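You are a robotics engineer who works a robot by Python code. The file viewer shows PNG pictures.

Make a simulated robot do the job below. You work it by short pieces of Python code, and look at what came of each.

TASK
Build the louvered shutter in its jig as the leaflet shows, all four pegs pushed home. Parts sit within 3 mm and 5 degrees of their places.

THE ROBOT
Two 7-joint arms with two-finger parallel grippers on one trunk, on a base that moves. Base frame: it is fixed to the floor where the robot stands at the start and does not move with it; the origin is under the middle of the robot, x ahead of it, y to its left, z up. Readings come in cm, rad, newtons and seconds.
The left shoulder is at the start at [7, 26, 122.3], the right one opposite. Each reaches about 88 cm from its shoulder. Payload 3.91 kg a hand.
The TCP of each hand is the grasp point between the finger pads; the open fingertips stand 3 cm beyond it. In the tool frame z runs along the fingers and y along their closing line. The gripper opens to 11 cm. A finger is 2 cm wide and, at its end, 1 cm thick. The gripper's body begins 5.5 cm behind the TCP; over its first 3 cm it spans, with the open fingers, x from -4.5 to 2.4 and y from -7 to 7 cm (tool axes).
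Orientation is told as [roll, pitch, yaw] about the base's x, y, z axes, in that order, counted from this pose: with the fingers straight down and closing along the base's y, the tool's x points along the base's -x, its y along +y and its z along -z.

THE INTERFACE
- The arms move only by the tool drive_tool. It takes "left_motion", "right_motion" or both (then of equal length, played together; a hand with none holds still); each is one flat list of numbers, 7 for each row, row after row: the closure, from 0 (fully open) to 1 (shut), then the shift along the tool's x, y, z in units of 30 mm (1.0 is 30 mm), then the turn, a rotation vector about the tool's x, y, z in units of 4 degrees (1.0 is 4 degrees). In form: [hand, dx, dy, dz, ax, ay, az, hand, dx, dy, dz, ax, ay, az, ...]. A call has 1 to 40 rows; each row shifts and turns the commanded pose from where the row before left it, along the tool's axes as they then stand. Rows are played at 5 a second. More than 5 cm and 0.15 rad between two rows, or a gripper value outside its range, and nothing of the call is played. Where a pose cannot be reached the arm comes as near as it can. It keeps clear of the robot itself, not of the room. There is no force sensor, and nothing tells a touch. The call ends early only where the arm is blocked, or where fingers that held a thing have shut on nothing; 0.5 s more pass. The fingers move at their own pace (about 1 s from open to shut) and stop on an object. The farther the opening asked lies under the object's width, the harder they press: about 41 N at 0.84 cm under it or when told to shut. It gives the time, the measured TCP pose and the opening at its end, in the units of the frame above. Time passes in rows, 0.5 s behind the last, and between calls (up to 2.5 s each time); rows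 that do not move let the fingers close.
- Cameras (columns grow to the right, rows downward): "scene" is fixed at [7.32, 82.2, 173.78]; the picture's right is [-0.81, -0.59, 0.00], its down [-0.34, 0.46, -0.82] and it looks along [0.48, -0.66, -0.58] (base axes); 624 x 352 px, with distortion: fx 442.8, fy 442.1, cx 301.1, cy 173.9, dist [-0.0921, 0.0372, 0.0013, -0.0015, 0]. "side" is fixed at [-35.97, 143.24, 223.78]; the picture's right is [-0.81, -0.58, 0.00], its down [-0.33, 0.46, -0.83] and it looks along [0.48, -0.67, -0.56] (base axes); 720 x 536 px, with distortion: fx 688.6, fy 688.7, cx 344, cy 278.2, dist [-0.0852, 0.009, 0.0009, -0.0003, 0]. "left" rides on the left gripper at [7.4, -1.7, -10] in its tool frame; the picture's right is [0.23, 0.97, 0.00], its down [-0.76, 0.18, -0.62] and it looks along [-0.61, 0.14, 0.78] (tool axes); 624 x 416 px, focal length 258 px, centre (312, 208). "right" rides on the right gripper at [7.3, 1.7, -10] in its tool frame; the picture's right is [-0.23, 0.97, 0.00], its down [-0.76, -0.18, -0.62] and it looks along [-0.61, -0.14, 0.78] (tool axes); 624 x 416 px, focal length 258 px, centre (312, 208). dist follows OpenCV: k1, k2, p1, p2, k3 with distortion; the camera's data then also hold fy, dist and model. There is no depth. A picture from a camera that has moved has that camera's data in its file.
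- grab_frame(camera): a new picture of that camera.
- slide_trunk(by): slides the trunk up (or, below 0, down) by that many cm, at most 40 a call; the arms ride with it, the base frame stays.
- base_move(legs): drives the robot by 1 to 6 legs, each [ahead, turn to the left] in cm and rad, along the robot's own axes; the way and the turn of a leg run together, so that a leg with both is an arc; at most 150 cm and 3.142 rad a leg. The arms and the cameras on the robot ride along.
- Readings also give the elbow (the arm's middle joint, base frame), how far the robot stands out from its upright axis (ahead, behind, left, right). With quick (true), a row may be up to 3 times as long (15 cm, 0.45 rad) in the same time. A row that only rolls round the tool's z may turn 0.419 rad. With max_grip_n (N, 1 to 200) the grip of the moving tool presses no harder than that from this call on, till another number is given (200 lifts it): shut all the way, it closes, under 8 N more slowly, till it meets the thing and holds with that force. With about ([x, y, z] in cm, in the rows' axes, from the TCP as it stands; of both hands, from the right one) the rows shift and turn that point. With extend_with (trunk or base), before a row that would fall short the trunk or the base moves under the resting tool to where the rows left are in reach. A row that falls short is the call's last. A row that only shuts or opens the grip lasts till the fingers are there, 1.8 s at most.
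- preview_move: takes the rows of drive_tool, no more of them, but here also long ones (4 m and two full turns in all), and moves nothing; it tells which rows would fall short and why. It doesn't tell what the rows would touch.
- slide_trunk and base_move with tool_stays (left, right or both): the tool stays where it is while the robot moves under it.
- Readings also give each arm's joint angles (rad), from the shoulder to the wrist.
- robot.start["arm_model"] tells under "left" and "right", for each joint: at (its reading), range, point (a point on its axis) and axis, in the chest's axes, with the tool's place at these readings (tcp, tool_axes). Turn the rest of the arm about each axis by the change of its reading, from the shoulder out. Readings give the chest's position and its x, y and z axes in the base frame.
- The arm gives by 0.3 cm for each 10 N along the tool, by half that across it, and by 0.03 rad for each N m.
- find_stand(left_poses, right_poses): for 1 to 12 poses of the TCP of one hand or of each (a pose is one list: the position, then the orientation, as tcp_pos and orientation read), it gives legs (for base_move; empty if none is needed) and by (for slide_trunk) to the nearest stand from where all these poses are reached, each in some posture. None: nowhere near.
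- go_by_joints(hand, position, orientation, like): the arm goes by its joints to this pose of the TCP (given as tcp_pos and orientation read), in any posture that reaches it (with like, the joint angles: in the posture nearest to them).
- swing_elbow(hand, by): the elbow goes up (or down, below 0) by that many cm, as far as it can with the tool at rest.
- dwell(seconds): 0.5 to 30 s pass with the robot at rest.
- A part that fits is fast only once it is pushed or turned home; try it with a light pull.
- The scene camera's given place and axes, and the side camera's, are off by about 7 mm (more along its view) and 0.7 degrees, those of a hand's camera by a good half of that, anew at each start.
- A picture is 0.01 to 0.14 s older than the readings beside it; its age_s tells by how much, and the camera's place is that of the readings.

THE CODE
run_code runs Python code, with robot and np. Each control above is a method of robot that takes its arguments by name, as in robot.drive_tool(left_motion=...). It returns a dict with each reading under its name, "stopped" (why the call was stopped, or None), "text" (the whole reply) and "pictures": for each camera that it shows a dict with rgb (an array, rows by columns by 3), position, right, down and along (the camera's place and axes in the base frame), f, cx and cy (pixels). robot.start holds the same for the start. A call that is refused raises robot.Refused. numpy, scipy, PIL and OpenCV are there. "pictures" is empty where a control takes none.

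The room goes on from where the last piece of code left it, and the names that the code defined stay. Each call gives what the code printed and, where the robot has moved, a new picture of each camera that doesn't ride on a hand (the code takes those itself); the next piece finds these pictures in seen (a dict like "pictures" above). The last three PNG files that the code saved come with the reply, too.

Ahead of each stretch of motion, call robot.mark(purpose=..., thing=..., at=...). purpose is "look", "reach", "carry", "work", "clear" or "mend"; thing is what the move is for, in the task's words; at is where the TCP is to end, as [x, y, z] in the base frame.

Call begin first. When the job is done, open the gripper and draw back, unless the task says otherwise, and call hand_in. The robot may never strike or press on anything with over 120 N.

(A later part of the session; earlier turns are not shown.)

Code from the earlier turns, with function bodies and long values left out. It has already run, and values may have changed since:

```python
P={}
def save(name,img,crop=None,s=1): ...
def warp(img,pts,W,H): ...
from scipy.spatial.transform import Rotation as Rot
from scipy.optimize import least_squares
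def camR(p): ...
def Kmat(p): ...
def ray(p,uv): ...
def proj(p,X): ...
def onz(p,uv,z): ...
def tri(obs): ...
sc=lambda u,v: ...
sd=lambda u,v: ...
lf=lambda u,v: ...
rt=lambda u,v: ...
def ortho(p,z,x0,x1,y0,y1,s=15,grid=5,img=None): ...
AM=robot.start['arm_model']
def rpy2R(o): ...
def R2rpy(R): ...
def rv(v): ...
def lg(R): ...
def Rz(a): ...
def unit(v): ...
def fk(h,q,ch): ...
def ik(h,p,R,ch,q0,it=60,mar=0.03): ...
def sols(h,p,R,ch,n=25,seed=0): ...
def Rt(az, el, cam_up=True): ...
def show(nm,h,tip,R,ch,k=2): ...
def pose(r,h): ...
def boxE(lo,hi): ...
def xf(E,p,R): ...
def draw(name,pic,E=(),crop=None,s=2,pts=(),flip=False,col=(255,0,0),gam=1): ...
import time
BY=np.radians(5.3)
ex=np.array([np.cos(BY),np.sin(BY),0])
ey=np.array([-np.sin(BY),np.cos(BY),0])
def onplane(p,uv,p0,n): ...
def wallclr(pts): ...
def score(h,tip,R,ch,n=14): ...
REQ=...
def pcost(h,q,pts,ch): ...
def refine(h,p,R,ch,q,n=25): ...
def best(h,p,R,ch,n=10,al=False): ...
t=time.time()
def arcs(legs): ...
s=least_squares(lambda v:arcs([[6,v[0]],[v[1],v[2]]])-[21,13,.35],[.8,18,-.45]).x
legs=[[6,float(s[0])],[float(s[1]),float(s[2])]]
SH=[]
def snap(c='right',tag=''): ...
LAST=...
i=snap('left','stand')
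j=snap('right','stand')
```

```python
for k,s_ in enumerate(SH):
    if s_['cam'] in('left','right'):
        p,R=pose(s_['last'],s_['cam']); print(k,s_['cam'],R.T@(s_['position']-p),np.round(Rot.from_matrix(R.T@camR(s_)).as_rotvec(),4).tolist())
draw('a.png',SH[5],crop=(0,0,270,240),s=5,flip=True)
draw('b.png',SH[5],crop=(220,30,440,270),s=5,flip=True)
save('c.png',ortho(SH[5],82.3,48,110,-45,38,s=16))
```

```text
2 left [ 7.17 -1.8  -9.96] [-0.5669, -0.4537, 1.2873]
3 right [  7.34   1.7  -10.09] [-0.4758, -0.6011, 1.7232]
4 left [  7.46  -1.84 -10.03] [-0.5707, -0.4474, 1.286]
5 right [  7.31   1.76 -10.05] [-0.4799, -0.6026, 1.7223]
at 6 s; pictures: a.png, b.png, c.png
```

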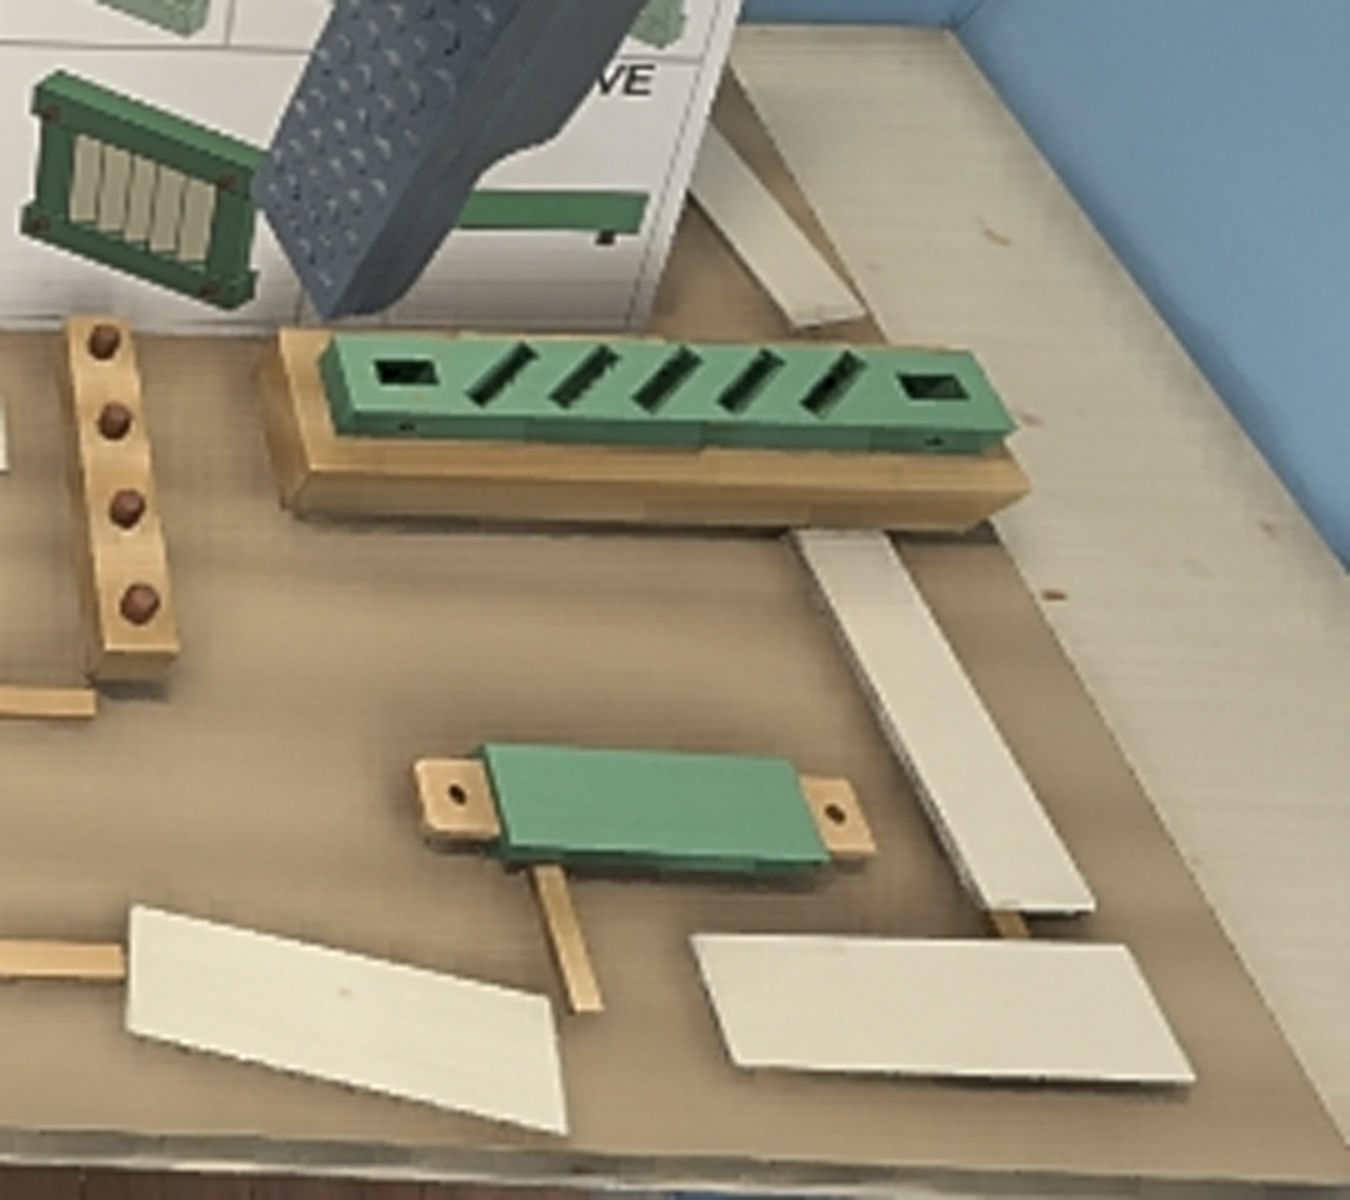

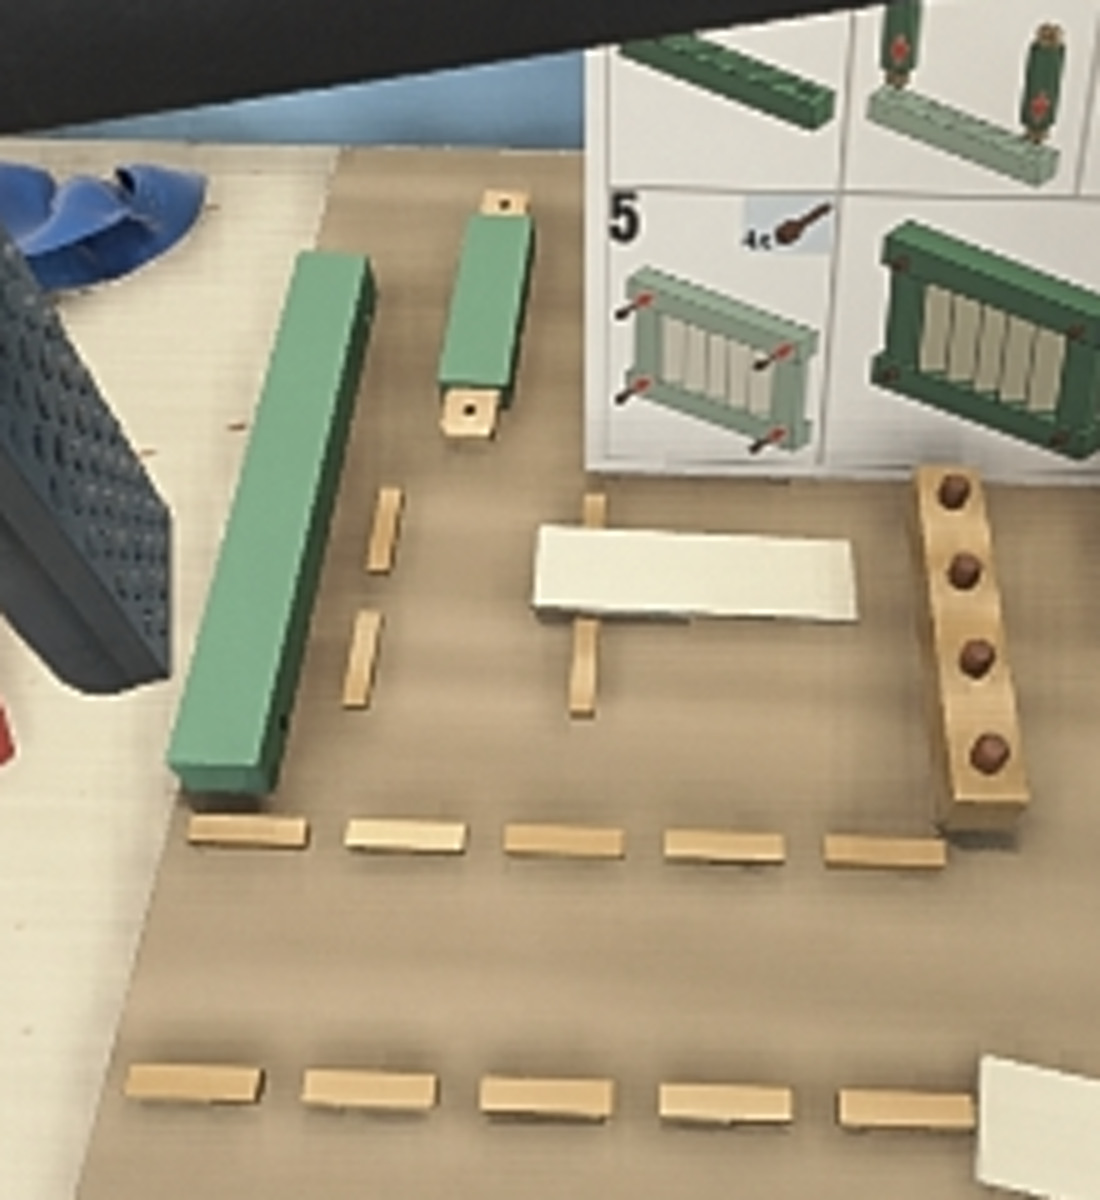

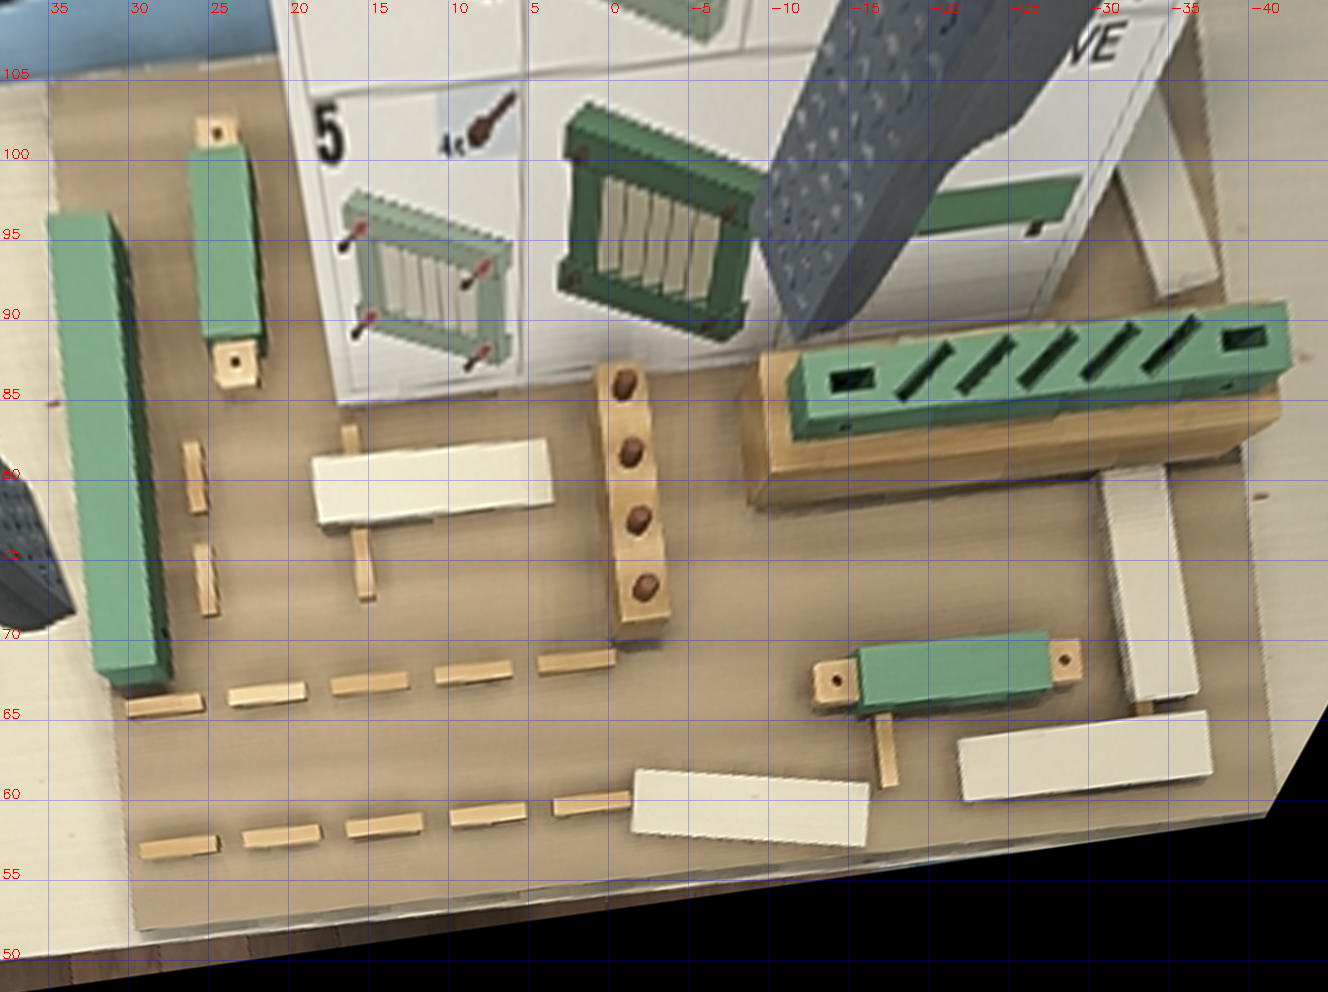

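```python
print(P['right']['position'],SH[3]['position'])
CH=np.array([20.95,13.5,130.25,0.3685])
print(fk('right',LAST['right_joint angles'],CH)[0],LAST['right_tcp_pos'])
def lst(n,tp,R,h='right',ch=None):
    o=best(h,np.array(tp)-2.5*R[:,2],R,CH if ch is None else ch,20,True); sn=[]
    if not o: print(n,'none')
    for c,m,q,pts in o:
        if any(np.abs(q-s).max()<.4 for s in sn): continue
        sn.append(q); print(n,'%.2f %.2f'%(-.15*np.log(c),m),q,pts[3].round(),pts[4].round())
for n,tp,R in REQ+[('pR+',[67,-17,83.5],Rt(95,120)),('pB+',[60,-3,83.5],Rt(88,120)),('iL30',[81,-12,98],Rt(5,45))]: lst(n,tp,R)
```

```text
[ 27.68 -14.73 128.72] [ 27.68 -14.73 128.72]
[ 59.58  10.7  126.6 ] [59.65, 10.67, 126.66]
pR 0.56 0.84 [ 0.63  1.52 -1.46  1.67 -0.55  0.37  0.4 ] [ 53. -42. 126.] [ 68. -36. 109.]
pR 0.06 0.13 [1.48 0.69 2.43 1.57 1.25 0.14 1.17] [ 72. -22. 125.] [ 68. -38. 108.]
iR 0.44 0.60 [-0.22  1.78 -1.05  1.91  0.76 -0.43 -1.46] [ 53. -42. 135.] [ 59. -39. 113.]
iR 0.44 0.59 [-0.56  0.73  0.84  1.92 -0.71 -0.42 -2.06] [ 35. -38. 106.] [ 58. -39. 111.]
pL 0.46 0.62 [ 0.8   0.22 -0.86  1.19 -0.85 -1.21  1.85] [ 65.  -4. 106.] [ 79.  15. 105.]
iL 0.19 0.20 [-0.29  1.04 -0.3   2.32  0.4  -1.05 -2.25] [ 46. -39. 110.] [ 57. -19. 107.]
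pA 0.67 0.77 [ 1.14  0.93 -1.7   1.6  -0.7   0.07  0.87] [ 68. -27. 119.] [ 80.  -9. 109.]
pA 0.07 0.20 [ 1.5  -0.03  2.37  1.5   1.27 -0.2   1.88] [ 72.   4. 125.] [ 82.  -9. 108.]
pB 0.39 0.43 [ 0.47  1.51 -1.49  2.08 -0.3  -0.07  0.63] [ 53. -42. 126.] [ 60. -29. 108.]
pB -0.01 0.07 [ 1.39  0.52  2.49  2.04  1.32 -0.2   0.93] [ 73. -16. 122.] [ 61. -29. 107.]
pC 0.16 0.32 [-0.83  1.37  0.19  1.41 -0.93  0.48 -0.05] [ 47. -44. 123.] [ 66. -45. 109.]
pC 0.03 0.16 [ 2.79  1.53  2.41  1.49 -0.37  0.62  0.25] [ 52. -43. 129.] [ 64. -44. 109.]
pC -0.09 0.03 [1.44 0.98 2.54 1.36 1.17 0.38 1.06] [ 66. -32. 125.] [ 63. -47. 108.]
pD 0.43 0.57 [-0.28  1.68 -1.15  1.94  0.4  -0.39  1.7 ] [ 52. -43. 131.] [ 54. -39. 108.]
pD 0.29 0.40 [-0.75  0.65  0.79  1.91 -1.   -0.51  1.15] [ 29. -38. 108.] [ 52. -40. 107.]
pD 0.07 0.14 [ 0.71  0.09  2.09  1.94 -0.56 -1.86 -1.37] [ 61.  -6. 101.] [ 55. -28.  99.]
pE 0.41 0.51 [ 0.75  0.54  0.55  0.62  0.61 -1.5   1.89] [ 66. -19. 109.] [ 88. -28. 105.]
pE 0.21 0.29 [ 1.26  0.82 -2.28  0.43 -0.84  0.68 -1.51] [ 70. -23. 120.] [ 90. -29. 110.]
i1 0.44 0.53 [-0.31  1.75 -0.66  1.99  0.44  0.02 -1.79] [ 54. -42. 134.] [ 64. -34. 115.]
i1 0.43 0.54 [-0.48  0.97  0.57  1.97 -0.81 -0.02 -2.11] [ 42. -41. 111.] [ 64. -34. 115.]
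i5 0.27 0.76 [ 0.98  1.75 -1.81  1.63  0.26  0.48 -1.8 ] [ 47. -45. 132.] [ 63. -45. 115.]
i5 0.16 0.39 [-0.76  1.11  0.77  1.59 -0.76  0.39 -2.28] [ 41. -44. 118.] [ 65. -45. 116.]
iE 0.51 0.63 [-0.52  0.8   0.38  1.78 -0.29  0.46  0.78] [ 37. -38. 107.] [ 60. -34. 102.]
iE 0.44 0.69 [-0.42  1.33 -0.53  1.74  0.78  0.38  1.18] [ 48. -43. 120.] [ 60. -34. 101.]
pT 0.19 0.28 [ 1.41 -0.12 -2.12  0.78 -1.08  0.25 -0.29] [ 68.  12. 123.] [ 78.  30. 113.]
pT 0.12 0.20 [ 0.81 -0.2  -0.09  0.78 -1.07 -1.65 -1.58] [ 61.   9. 107.] [ 81.  22. 105.]
iT 0.35 0.49 [ 2.    0.18  2.08  1.75  0.92  0.32 -1.64] [ 72.  -5. 144.] [ 80. -23. 132.]
iT 0.28 0.40 [-0.7   2.16  0.17  1.76 -0.89  0.33 -2.29] [ 63. -31. 145.] [ 80. -22. 132.]
iT 0.06 0.13 [ 2.15  1.21 -2.34  1.69 -1.33  0.17 -2.43] [ 62. -35. 137.] [ 81. -22. 132.]
iT2 0.35 0.48 [2.   0.18 2.08 1.75 0.92 0.32 1.5 ] [ 72.  -5. 144.] [ 80. -23. 132.]
iT2 0.29 0.41 [-0.7   2.15  0.18  1.75 -0.9   0.32  0.84] [ 63. -32. 145.] [ 80. -22. 132.]
pR+ 0.04 0.13 [ 1.46  0.68 -2.4   2.03 -1.33 -0.42 -1.42] [ 73. -18. 125.] [ 69.  -2. 108.]
pR+ -0.03 0.04 [ 1.47 -0.36  2.43  2.08  0.26 -0.27 -1.08] [ 66.  15. 124.] [ 67.  -2. 108.]
pB+ 0.06 0.17 [ 1.46  0.22 -2.39  2.06 -1.28 -0.16 -0.89] [ 73.  -1. 124.] [ 61.  12. 108.]
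iL30 0.19 0.20 [ 1.23  1.37 -1.66  2.31 -0.76 -1.01 -0.75] [ 59. -39. 127.] [ 67. -18. 120.]
at 6 s; pictures: none, as the robot has not moved
```

```python
def Q(h='right'): return np.array(LAST[h+'_joint angles'])
def jpath(q0,q1,h='right',n=6):
    for s in np.linspace(0,1,n):
        p,R,pts,_=fk(h,q0+(q1-q0)*s,CH); print('  tcp',p.round(),'z',R[:,2],'elb',pts[3].round(),'wr',pts[4].round())
p1=np.array([70,-29,105.]);R1=Rt(-85,92)
c,q1,pts=refine('right',p1,R1,CH,np.array([1.3,1.5,-1.9,1.7,-1,.4,.5])); print(-.15*np.log(c),q1)
jpath(Q(),q1)
```

```text
0.3364375138755334 [-0.09  2.03 -0.45  2.08 -0.86  0.19  0.77]
  tcp [ 60.  11. 127.] z [ 0. -0. -1.] elb [ 67. -13. 153.] wr [ 56.   7. 151.]
  tcp [ 62.  11. 121.] z [-0.34  0.34 -0.88] elb [ 71. -22. 138.] wr [ 67.   0. 144.]
  tcp [ 66.   6. 114.] z [-0.36  0.59 -0.72] elb [ 66. -32. 127.] wr [ 71. -10. 134.]
  tcp [ 68.  -5. 106.] z [-0.18  0.64 -0.75] elb [ 57. -40. 127.] wr [ 70. -21. 127.]
  tcp [ 68. -19. 103.] z [-0.04  0.41 -0.91] elb [ 51. -43. 135.] wr [ 68. -28. 128.]
  tcp [ 70. -29. 105.] z [-0.    0.03 -1.  ] elb [ 53. -39. 146.] wr [ 69. -29. 132.]
at 6 s; pictures: none, as the robot has not moved
```

```python
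p1=np.array([70,-32,102.]);R1=Rt(-85,98)
q1,e,pts=ik('right',p1,R1,CH,np.array([.6,1.7,-1.3,1.8,-.9,.3,.5])); print(e,q1)
jpath(Q(),q1)
def rep(r=None,h='right'):
    r=r or LAST
    print('t',r['time'],'stopped',r['stopped'],r[h+'_tcp_pos'],r[h+'_orientation'],'w',r[h+'_gripper_width'],'q',r[h+'_joint angles'],'elb',r[h+'_elbow'],'chest',r['chest position'])
robot.mark(purpose='reach',thing='stile',at=[68,-24,85])
LAST=robot.go_by_joints(hand='right',position=p1.tolist(),orientation=R2rpy(R1).tolist(),like=q1.tolist()); rep()
j=snap('right','overR'); draw('a.png',SH[j],flip=True);
```

```text
2.7351233960347853e-05 [ 0.74  1.75 -0.99  1.91 -1.24  0.17  0.5 ]
  tcp [ 60.  11. 127.] z [ 0. -0. -1.] elb [ 67. -13. 153.] wr [ 56.   7. 151.]
  tcp [ 64.  10. 123.] z [-0.21  0.25 -0.94] elb [ 71. -20. 143.] wr [ 65.   2. 147.]
  tcp [ 69.   6. 117.] z [-0.26  0.45 -0.86] elb [ 69. -28. 133.] wr [ 72.  -6. 140.]
  tcp [ 73.  -3. 109.] z [-0.18  0.51 -0.84] elb [ 63. -36. 128.] wr [ 74. -16. 132.]
  tcp [ 73. -16. 103.] z [-0.07  0.41 -0.91] elb [ 55. -41. 129.] wr [ 73. -26. 128.]
  tcp [ 70. -32. 102.] z [-0.01  0.14 -0.99] elb [ 49. -44. 134.] wr [ 70. -35. 129.]
t 10.3 stopped None [70.0, -31.95, 101.94] [-0.002, -0.138, 1.659] w 11.01 q [0.71, 1.751, -0.965, 1.909, -1.23, 0.168, 0.499] elb [49.07, -43.89, 134.52] chest [21.0, 13.51, 130.2]
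at 10 s; pictures: scene, side, a.png
```

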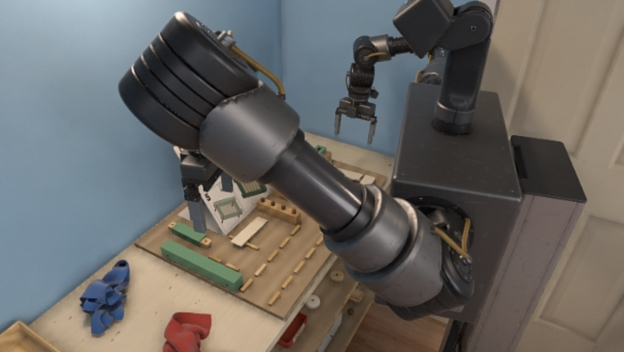

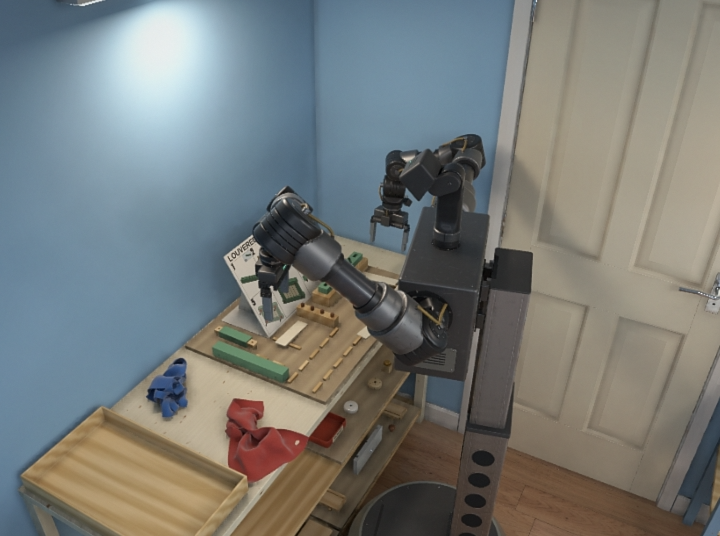

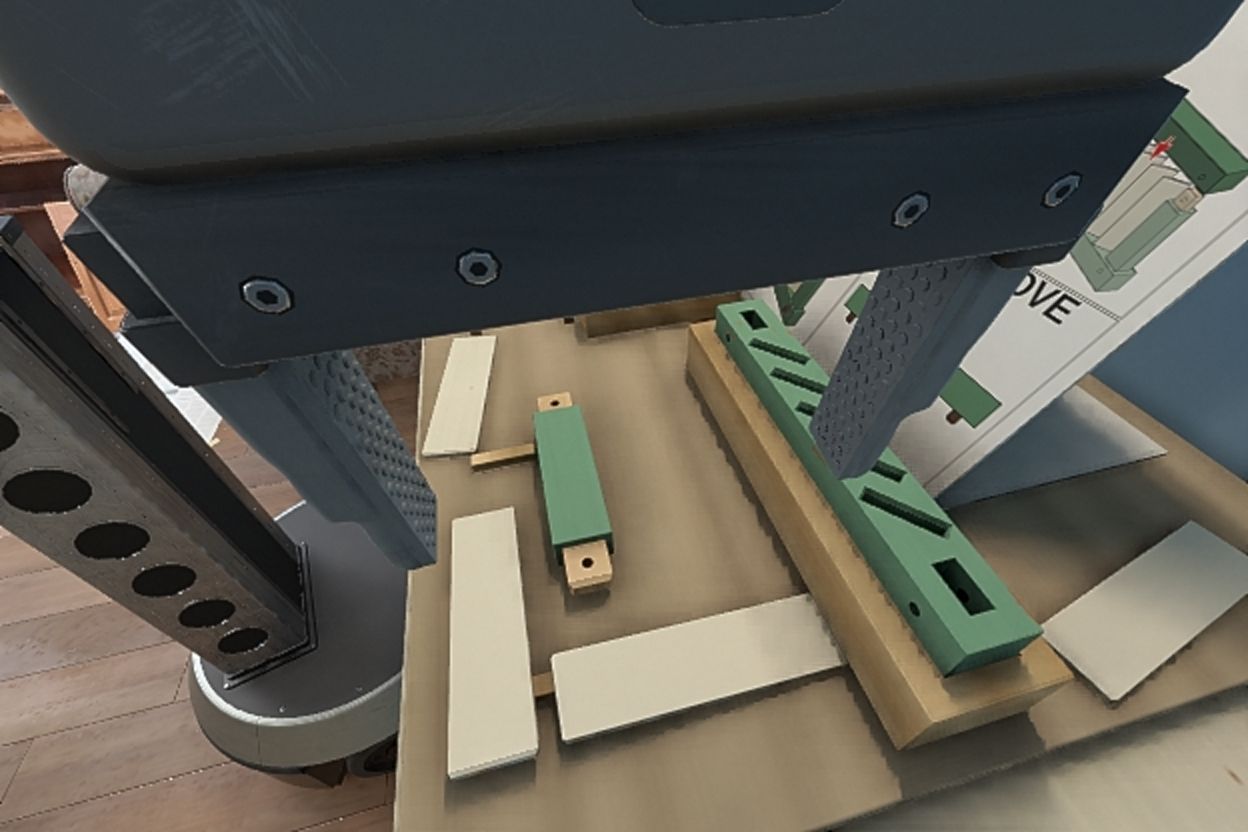

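```python
def fl(name,pic,c,s,E=(),pts=(),gam=1):
    # crop given in the flipped picture's pixels
    return draw(name,pic,E,(624-c[2],416-c[3],624-c[0],416-c[1]),s,pts,True,gam=gam)
fl('a.png',SH[6],(390,200,624,400),6,gam=.8)
fl('b.png',SH[6],(200,160,400,400),5,gam=.9)
fl('c.png',SH[6],(330,30,624,230),4.5,gam=.8);
```

```text
at 10 s; pictures: a.png, b.png, c.png
```

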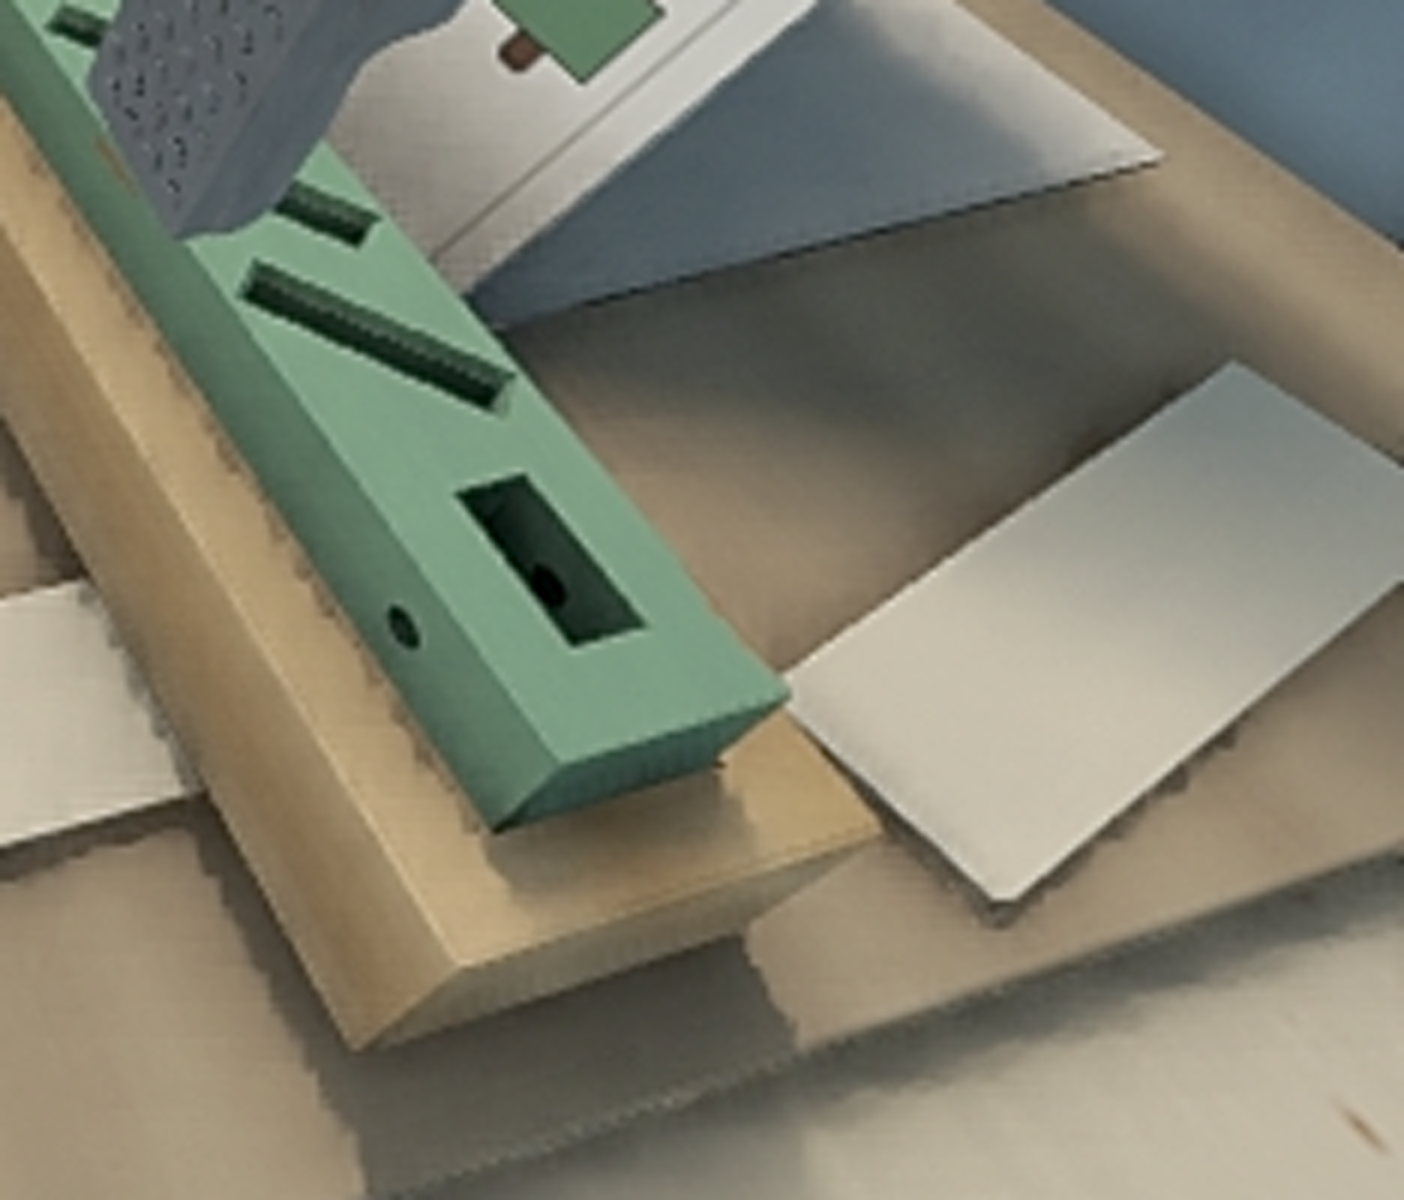

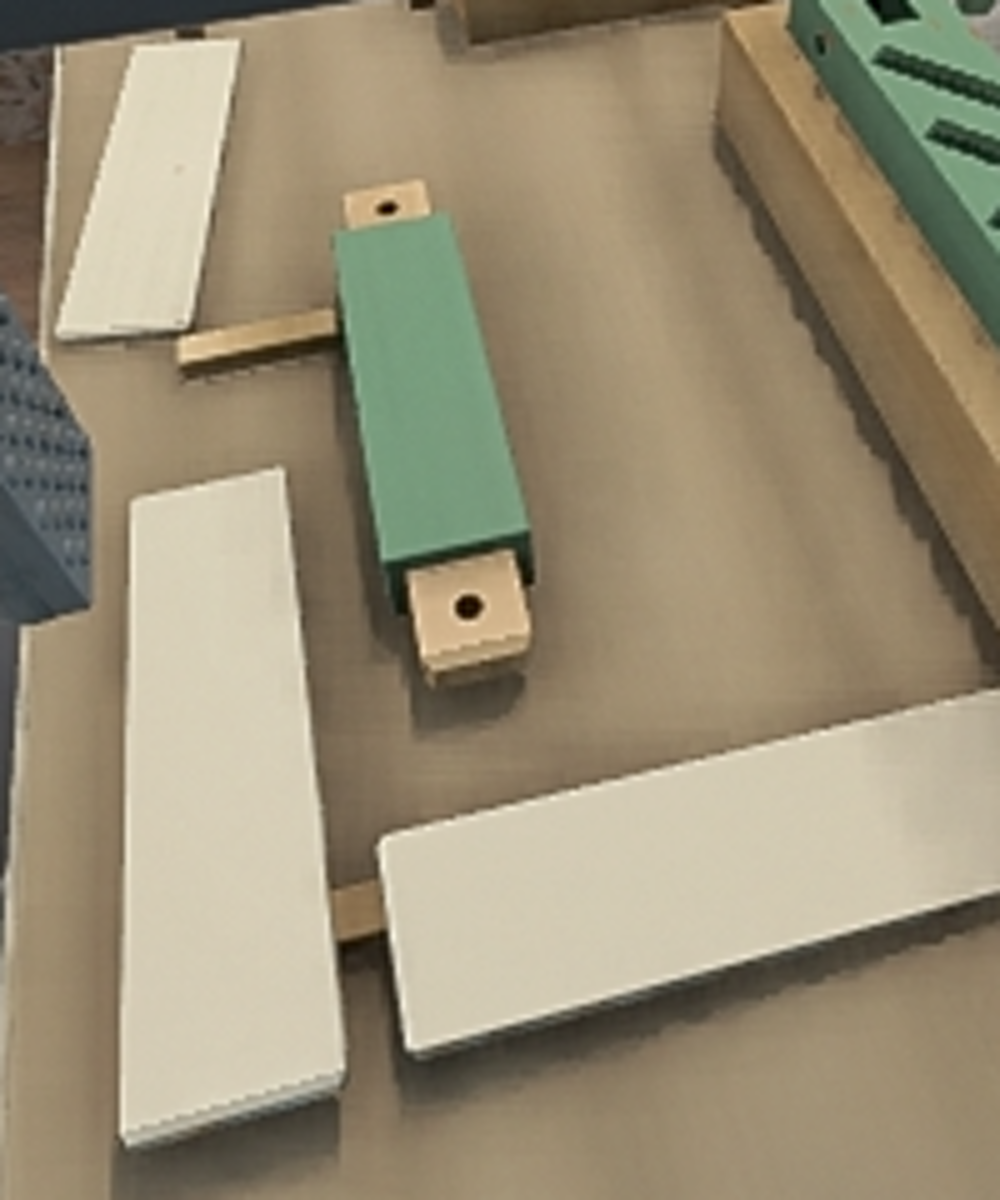

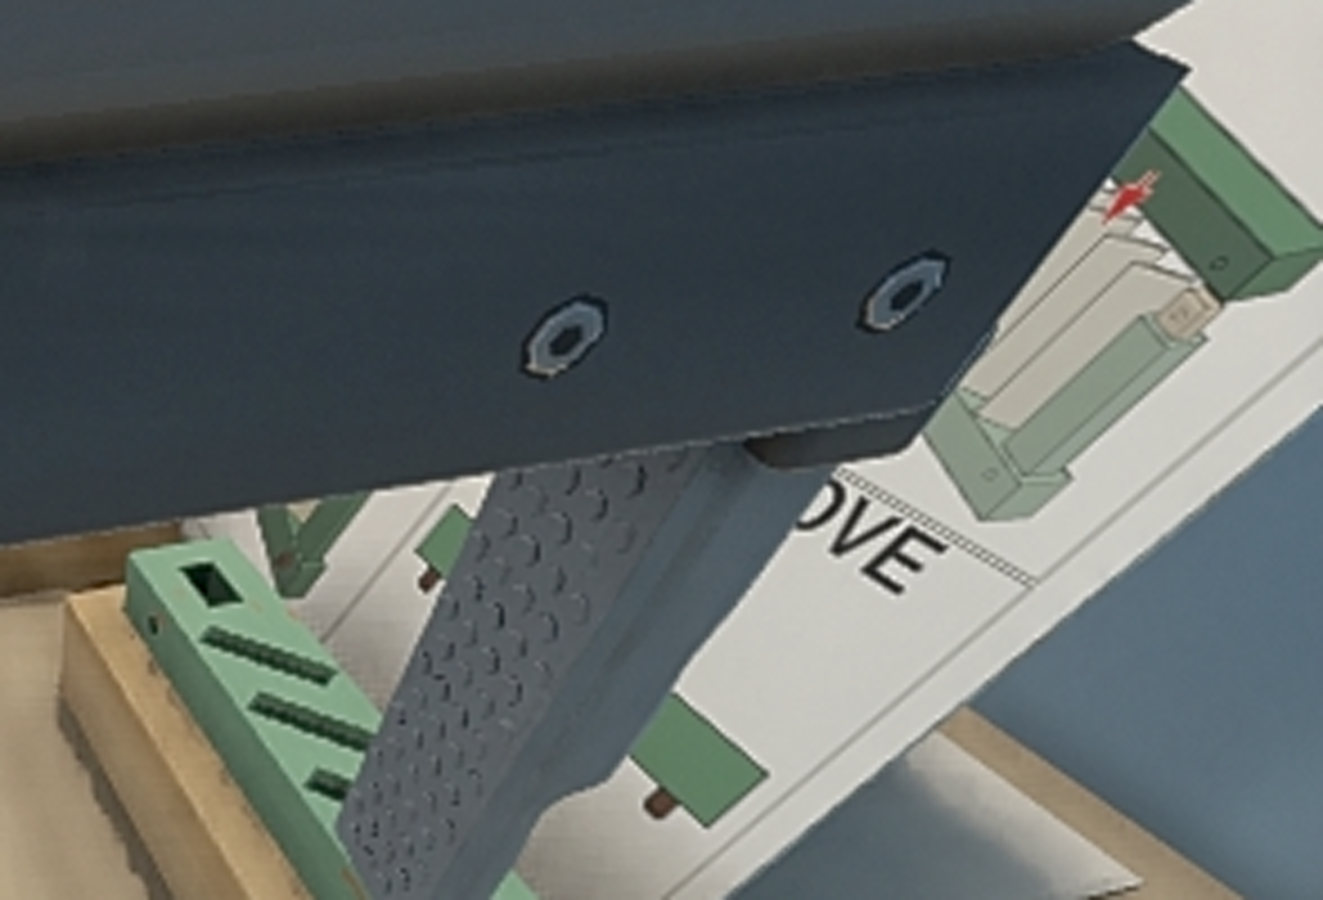

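```python
def F(k,o,s): return lambda u,v:(k,np.array([623-((u+.5)/s-.5+o[0]),415-((v+.5)/s-.5+o[1])]))
def G(k,o,s): return lambda u,v:(k,np.array([((u+.5)/s-.5+o[0]),((v+.5)/s-.5+o[1])]))
a5=F(5,(354,176),5);b5=F(5,(184,146),5);r3=F(3,(20,130),3.5);l2=F(2,(220,130),3.5);l4=F(4,(0,0),2)
a6=F(6,(390,200),6);b6=F(6,(200,160),5);c6=F(6,(330,30),4.5);s0=G(0,(130,80),5);s1=G(1,(180,190),5)
PT={'stRh1':[a5(457,794),b6(387,208),r3(855,237),s0(988,620),s1(917,594)],
'stRh2':[a5(835,814),b6(468,606),r3(1055,187),l2(1164,447),s1(1011,490)],
'stLh1':[b5(470,410),l2(313,91),l4(934,570),s0(381,804),s1(361,761)],
'stLh2':[b5(504,204),s0(212,723),s1(194,692)],
'stRc1':[a5(481,744),b6(447,213),r3(870,209)],'stRc2':[a5(790,760),b6(529,530),r3(1031,172),l2(1134,412)],
'stRc3':[a5(828,853),b6(385,562),r3(1047,204),l2(1158,458)],'stRc4':[a5(504,843),b6(334,234),r3(880,242)],
'B1':[a5(132,906),b6(241,40),r3(673,347),l2(653,469)],'B2':[a5(549,997),b6(192,322),r3(912,313),l2(950,540)],
'B3':[a5(567,1134),b6(55,332),r3(918,366),l2(959,616)],'B4':[a5(127,1031),b6(134,44),r3(674,402),l2(650,536)],
'C1':[a5(691,934),b6(283,466),r3(990,264),l2(1055,514)],'C2':[a5(1124,945),b6(346,1070),r3(1191,198),l2(1378,538)],
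'C3':[a5(1196,1081),b6(121,1138),r3(1218,241)],'C4':[a5(735,1065),b6(130,499),r3(1007,310),l2(1084,591)],
'D1':[a5(986,909),b6(379,839),r3(1131,205),l2(1274,515)],'D2':[a5(1095,909),b6(410,1052),r3(1180,191),l2(1355,517)],
'E2':[a5(865,312),a6(1000,903)],'E1':[a5(797,325),a6(770,688)],
'r1':[a5(335,335),c6(231,539),s0(751,497),s1(692,482)],'r2':[a5(972,352),a6(792,691),s0(940,325),s1(877,309)],
'r3':[a5(1016,427),a6(560,766),s0(982,343),s1(912,322),l2(1312,212)],'r4':[a5(354,407),c6(128,552),s0(793,513),s1(733,496),l2(819,174)],
'j3':[a5(1031,487),a6(460,966),l2(1319,264)],'j4':[a5(311,470),b6(725,14),l2(783,219),s0(806,563)],
'j3b':[a5(969,531),a6(357,1050),l2(1267,305)],'j4b':[a5(286,513),b6(717,118),l2(775,263),r3(775,148)],
'hL':[a5(407,426),b6(822,44)],'hR':[a5(934,441),a6(403,627)],
'mL':[a5(407,372),c6(211,584)],'mR':[a5(932,387),a6(550,557)],
'A1':[b5(540,525),l2(358,158),l4(969,648),s0(505,806)],'A2':[b5(851,540),l2(571,183),l4(1144,729),s0(637,683)],'A3':[b5(857,620),l2(574,226),l4(1147,777),s0(690,703)],'A4':[b5(533,605),l2(356,200),l4(962,686),s0(556,826)],
'T1':[b5(301,253),s0(153,828),s1(162,781)],'T2':[b5(367,255),s0(192,797),s1(197,753)],'T3':[b5(262,766),l2(175,261),r3(152,333),s0(563,977)],'T4':[b5(168,764),l2(113,258),r3(78,351),s0(527,1008)],
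'k1':[b5(194,1082),l2(123,437),r3(128,517),s0(724,1088)],'k5':[b5(905,1108),l2(601,488),s0(955,797)],'k6':[b5(247,829),l2(160,308),r3(166,384),l4(813,737),s0(585,1021)],
'k7':[b5(405,833),l2(265,318),r3(286,353),l4(890,778),s0(653,946)],'k10':[b5(885,849),l2(589,349),s0(829,746)],'k3':[b5(546,1095),l2(357,462),r3(388,444),s0(848,932)],
}
# nominal camera in tool
NOM={}
def setnom():
    for h in('left','right'):
        ps=[];rs=[]
        for s_ in SH:
            if s_['cam']==h:
                p,R=pose(s_['last'],h); ps.append(R.T@(s_['position']-p)); rs.append(R.T@camR(s_))
        NOM[h]=(np.mean(ps,0),Rot.from_matrix(rs).mean().as_matrix())
setnom(); print(NOM)
def orth(R): u,_,v=np.linalg.svd(R); return u@v
NOM={'right':(np.array([7.33,1.72,-10.02]),orth(np.array([[-.228,.9736,0],[-.7605,-.178,-.624],[-.6078,-.1424,.7812]]).T)),'left':(np.array([7.37,-1.72,-10.02]),orth(np.array([[.228,.9736,0],[-.7605,.178,-.624],[-.6078,.1424,.7812]]).T))}
TH={};PR={}
def par(k,v,sig): TH[k]=np.array(v,float); PR[k]=(np.array(v,float),np.broadcast_to(np.array(sig,float),np.shape(v)).copy())
for h in('left','right'): par('he_'+h,np.zeros(6),[.3]*3+[.006]*3)
for h in('scene','side'): par('he_'+h,np.zeros(6),[.8]*3+[.012]*3)
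def tool0(k):
    s=SH[k]
    if 'tp' not in s:
        h=s['cam']; p,R=pose(s['last'],h); R2=orth(camR(s))@NOM[h][1].T; Rm=orth(R+R2)
        s['tp']=((p+s['position']-Rm@NOM[h][0])/2,Rm)
    return s['tp']
def vkeys(k):
    h=SH[k]['cam']
    if h in('left','right'):
        if 'v%d'%k not in TH: par('v%d'%k,np.zeros(6),[.05]*3+[.0015]*3)
        return ['he_'+h,'v%d'%k]
    return ['he_'+h]
def toolp(k):
    vkeys(k); p,R=tool0(k); v=TH['v%d'%k]; return p+v[:3],rv(v[3:])@R
def cam(k):
    s=SH[k];h=s['cam'];e=TH['he_'+h]
    if h in('left','right'):
        p,R=toolp(k); c=p+R@(NOM[h][0]+e[:3]); Rc=R@rv(e[3:])@NOM[h][1]
    else: c=s['position']+e[:3]; Rc=rv(e[3:])@camR(s)
    d=dict(s); d.update(position=c,right=Rc[:,0],down=Rc[:,1],along=Rc[:,2],cx=s['cx']-.5,cy=s['cy']-.5); return d
def solve(blocks,free=None,it=5,c=1.5,cov=False):
    keys=sorted({k for ks,_ in blocks for k in ks if free is None or k in free})
    off={};n=0
    for k in keys: off[k]=n;n+=len(TH[k])
    for _ in range(it):
        H=np.zeros((n,n));g=np.zeros(n);allr=[]
        for ks,fn in blocks:
            ks=[k for k in ks if k in off]
            if not ks: continue
            r=fn(); allr.append(r); w=1/(1+(r/c)**2) if not getattr(fn,'hard',0) else np.ones(len(r)); J=[];ix=[]
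            for k in ks:
                for i in range(len(TH[k])):
                    TH[k][i]+=1e-5; J.append((fn()-r)/1e-5); TH[k][i]-=1e-5; ix.append(off[k]+i)
            J=np.array(J); H[np.ix_(ix,ix)]+=(J*w)@J.T; g[ix]+=J@(w*r)
        for k in keys:
            m,s=PR[k]; sl=np.arange(off[k],off[k]+len(m)); H[sl,sl]+=1/s**2; g[sl]+=(TH[k]-m)/s**2
        d=-np.linalg.solve(H,g)
        for k in keys: TH[k]+=d[off[k]:off[k]+len(TH[k])]
    sd_=np.sqrt(np.diag(np.linalg.inv(H)))
    for k in keys: SD[k]=sd_[off[k]:off[k]+len(TH[k])]
    r=np.concatenate(allr); return round(float(np.median(np.abs(r))*1.48),3),len(r)
SD={}
def ptblock(n,k,uv,sig=.4):
    if 'p_'+n not in TH: par('p_'+n,tri([(cam(k_),u_) for k_,u_ in PT[n]])[0],50)
    return (vkeys(k)+['p_'+n],lambda:(proj(cam(k),TH['p_'+n])[0]-uv)/sig)
PB=[ptblock(n,k,uv) for n in PT for k,uv in PT[n]]
print(solve(PB,c=20),solve(PB))
np.set_printoptions(precision=3)
for k in TH:
    if k[0]=='h': print(k,TH[k],SD[k])
for n in PT: print(n,TH['p_'+n].round(2),[round(float(np.linalg.norm(proj(cam(k),TH['p_'+n])[0]-uv)),1) for k,uv in PT[n]])
```

```text
{'left': (array([  7.32,  -1.82, -10.  ]), array([[ 0.23, -0.76, -0.61],
       [ 0.97,  0.18,  0.14],
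       [-0.  , -0.62,  0.78]])), 'right': (array([  7.4 ,   1.71, -10.09]), array([[-0.23, -0.76, -0.61],
       [ 0.97, -0.18, -0.14],
       [-0.  , -0.62,  0.78]]))}
(0.522, 338) (0.413, 338)
he_left [ 0.069  0.387 -0.105 -0.007 -0.006 -0.003] [0.14  0.128 0.214 0.002 0.003 0.002]
he_right [-0.025  0.244  0.02  -0.003  0.    -0.008] [0.121 0.092 0.216 0.002 0.002 0.002]
he_scene [ 0.187 -0.323 -0.38  -0.01  -0.004  0.009] [0.399 0.356 0.512 0.003 0.004 0.002]
he_side [-0.166 -0.006  0.056 -0.006 -0.     0.001] [0.717 0.579 0.703 0.003 0.004 0.003]
stRh1 [ 66.65 -12.29  85.48] [0.4, 0.1, 0.2, 0.1, 0.3]
stRh2 [ 67.97 -25.7   85.52] [0.1, 0.1, 0.3, 0.0, 0.7]
stLh1 [84.99 23.1  85.7 ] [0.2, 0.2, 0.1, 0.3, 0.2]
stLh2 [98.38 24.32 85.7 ] [0.1, 0.2, 0.1]
stRc1 [ 68.4  -13.35  85.96] [0.2, 0.1, 0.5]
stRc2 [ 69.47 -24.35  86.06] [0.1, 0.3, 0.8, 0.4]
stRc3 [ 66.3  -24.63  85.98] [0.9, 0.6, 0.3, 2.8]
stRc4 [ 65.16 -13.61  85.89] [0.3, 0.1, 1.3]
B1 [61.57 -0.81 84.16] [0.3, 0.1, 0.7, 0.1]
B2 [ 60.87 -14.89  84.3 ] [0.1, 0.1, 0.3, 0.1]
B3 [ 57.05 -14.64  84.28] [0.1, 0.1, 0.4, 0.2]
B4 [57.77 -0.64 84.26] [0.2, 0.3, 0.9, 0.1]
C1 [ 63.56 -20.28  84.24] [0.2, 0.0, 0.1, 0.1]
C2 [ 65.15 -34.18  85.3 ] [0.1, 0.1, 0.2, 0.1]
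C3 [ 61.37 -34.63  85.25] [0.1, 0.1, 0.2]
C4 [ 59.76 -20.65  84.18] [0.3, 0.2, 0.3, 0.2]
D1 [ 65.75 -30.24  84.97] [0.4, 0.5, 0.2, 1.2]
D2 [ 66.24 -33.96  84.96] [0.2, 0.2, 0.5, 0.4]
E2 [ 91.54 -35.67  84.12] [0.4, 0.1]
E1 [ 90.3  -32.17  84.26] [0.1, 0.0]
r1 [82.9  -8.47 90.1 ] [0.6, 0.2, 0.7, 0.2]
r2 [ 85.78 -34.16  90.14] [0.3, 0.2, 0.1, 1.0]
r3 [ 82.38 -34.56  89.96] [0.3, 0.2, 0.8, 0.3, 0.6]
r4 [79.41 -8.67 90.15] [0.3, 0.4, 0.9, 0.3, 1.8]
j3 [ 81.02 -36.07  87.73] [0.6, 0.0, 0.3]
j4 [77.7  -7.57 87.81] [0.2, 0.1, 2.4, 0.2]
j3b [ 80.87 -36.14  84.01] [0.3, 0.1, 0.3]
j4b [77.62 -7.79 83.88] [0.4, 0.2, 1.5, 1.3]
hL [ 79.65 -11.23  88.96] [0.2, 0.1]
hR [ 82.03 -32.11  88.88] [0.0, 0.0]
mL [ 81.4  -11.04  90.17] [0.1, 0.0]
mR [ 83.85 -31.93  90.1 ] [0.3, 0.1]
A1 [79.37 18.62 85.48] [0.7, 0.2, 0.2, 0.3]
A2 [81.47  4.67 84.3 ] [0.1, 0.1, 0.2, 0.4]
A3 [77.71  4.24 84.2 ] [0.3, 0.0, 0.3, 0.2]
A4 [75.91 18.23 85.1 ] [0.2, 0.7, 0.3, 1.0]
T1 [92.13 33.36 87.38] [0.2, 0.2, 0.1]
T2 [92.6  30.08 87.17] [0.1, 0.4, 0.5]
T3 [66.88 26.94 87.19] [0.4, 0.6, 0.5, 1.8]
T4 [66.27 30.34 87.46] [0.3, 0.7, 0.2, 0.3]
k1 [56.68 26.48 84.71] [0.1, 0.2, 0.1, 0.2]
k5 [59.49  1.91 84.79] [0.0, 0.1, 0.1]
k6 [65.12 27.45 84.74] [0.2, 0.2, 0.2, 0.3, 0.3]
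k7 [65.89 21.32 84.7 ] [0.1, 0.1, 0.1, 0.1, 0.2]
k10 [67.96  2.87 84.82] [0.2, 0.4, 0.2]
k3 [58.08 14.19 84.78] [0.2, 0.1, 0.3, 0.2]
at 10 s; pictures: none, as the robot has not moved
```

```python
def fingE(w):
    return boxE([-1,w/2,-5.5],[1,w/2+1,3])+boxE([-1,-w/2-1,-5.5],[1,-w/2,3])
ims=[]
for k in (3,5):
    ims.append(np.hstack([fl(None,cam(k),(160,220,230,290),10,gam=.7),fl(None,cam(k),(395,180,465,250),10,gam=.7)]))
save('a.png',np.vstack(ims))
fl('b.png',cam(5),(0,30,624,300),2.3,xf(fingE(11),*toolp(5)),gam=.6);
```

```text
at 10 s; pictures: a.png, b.png
```

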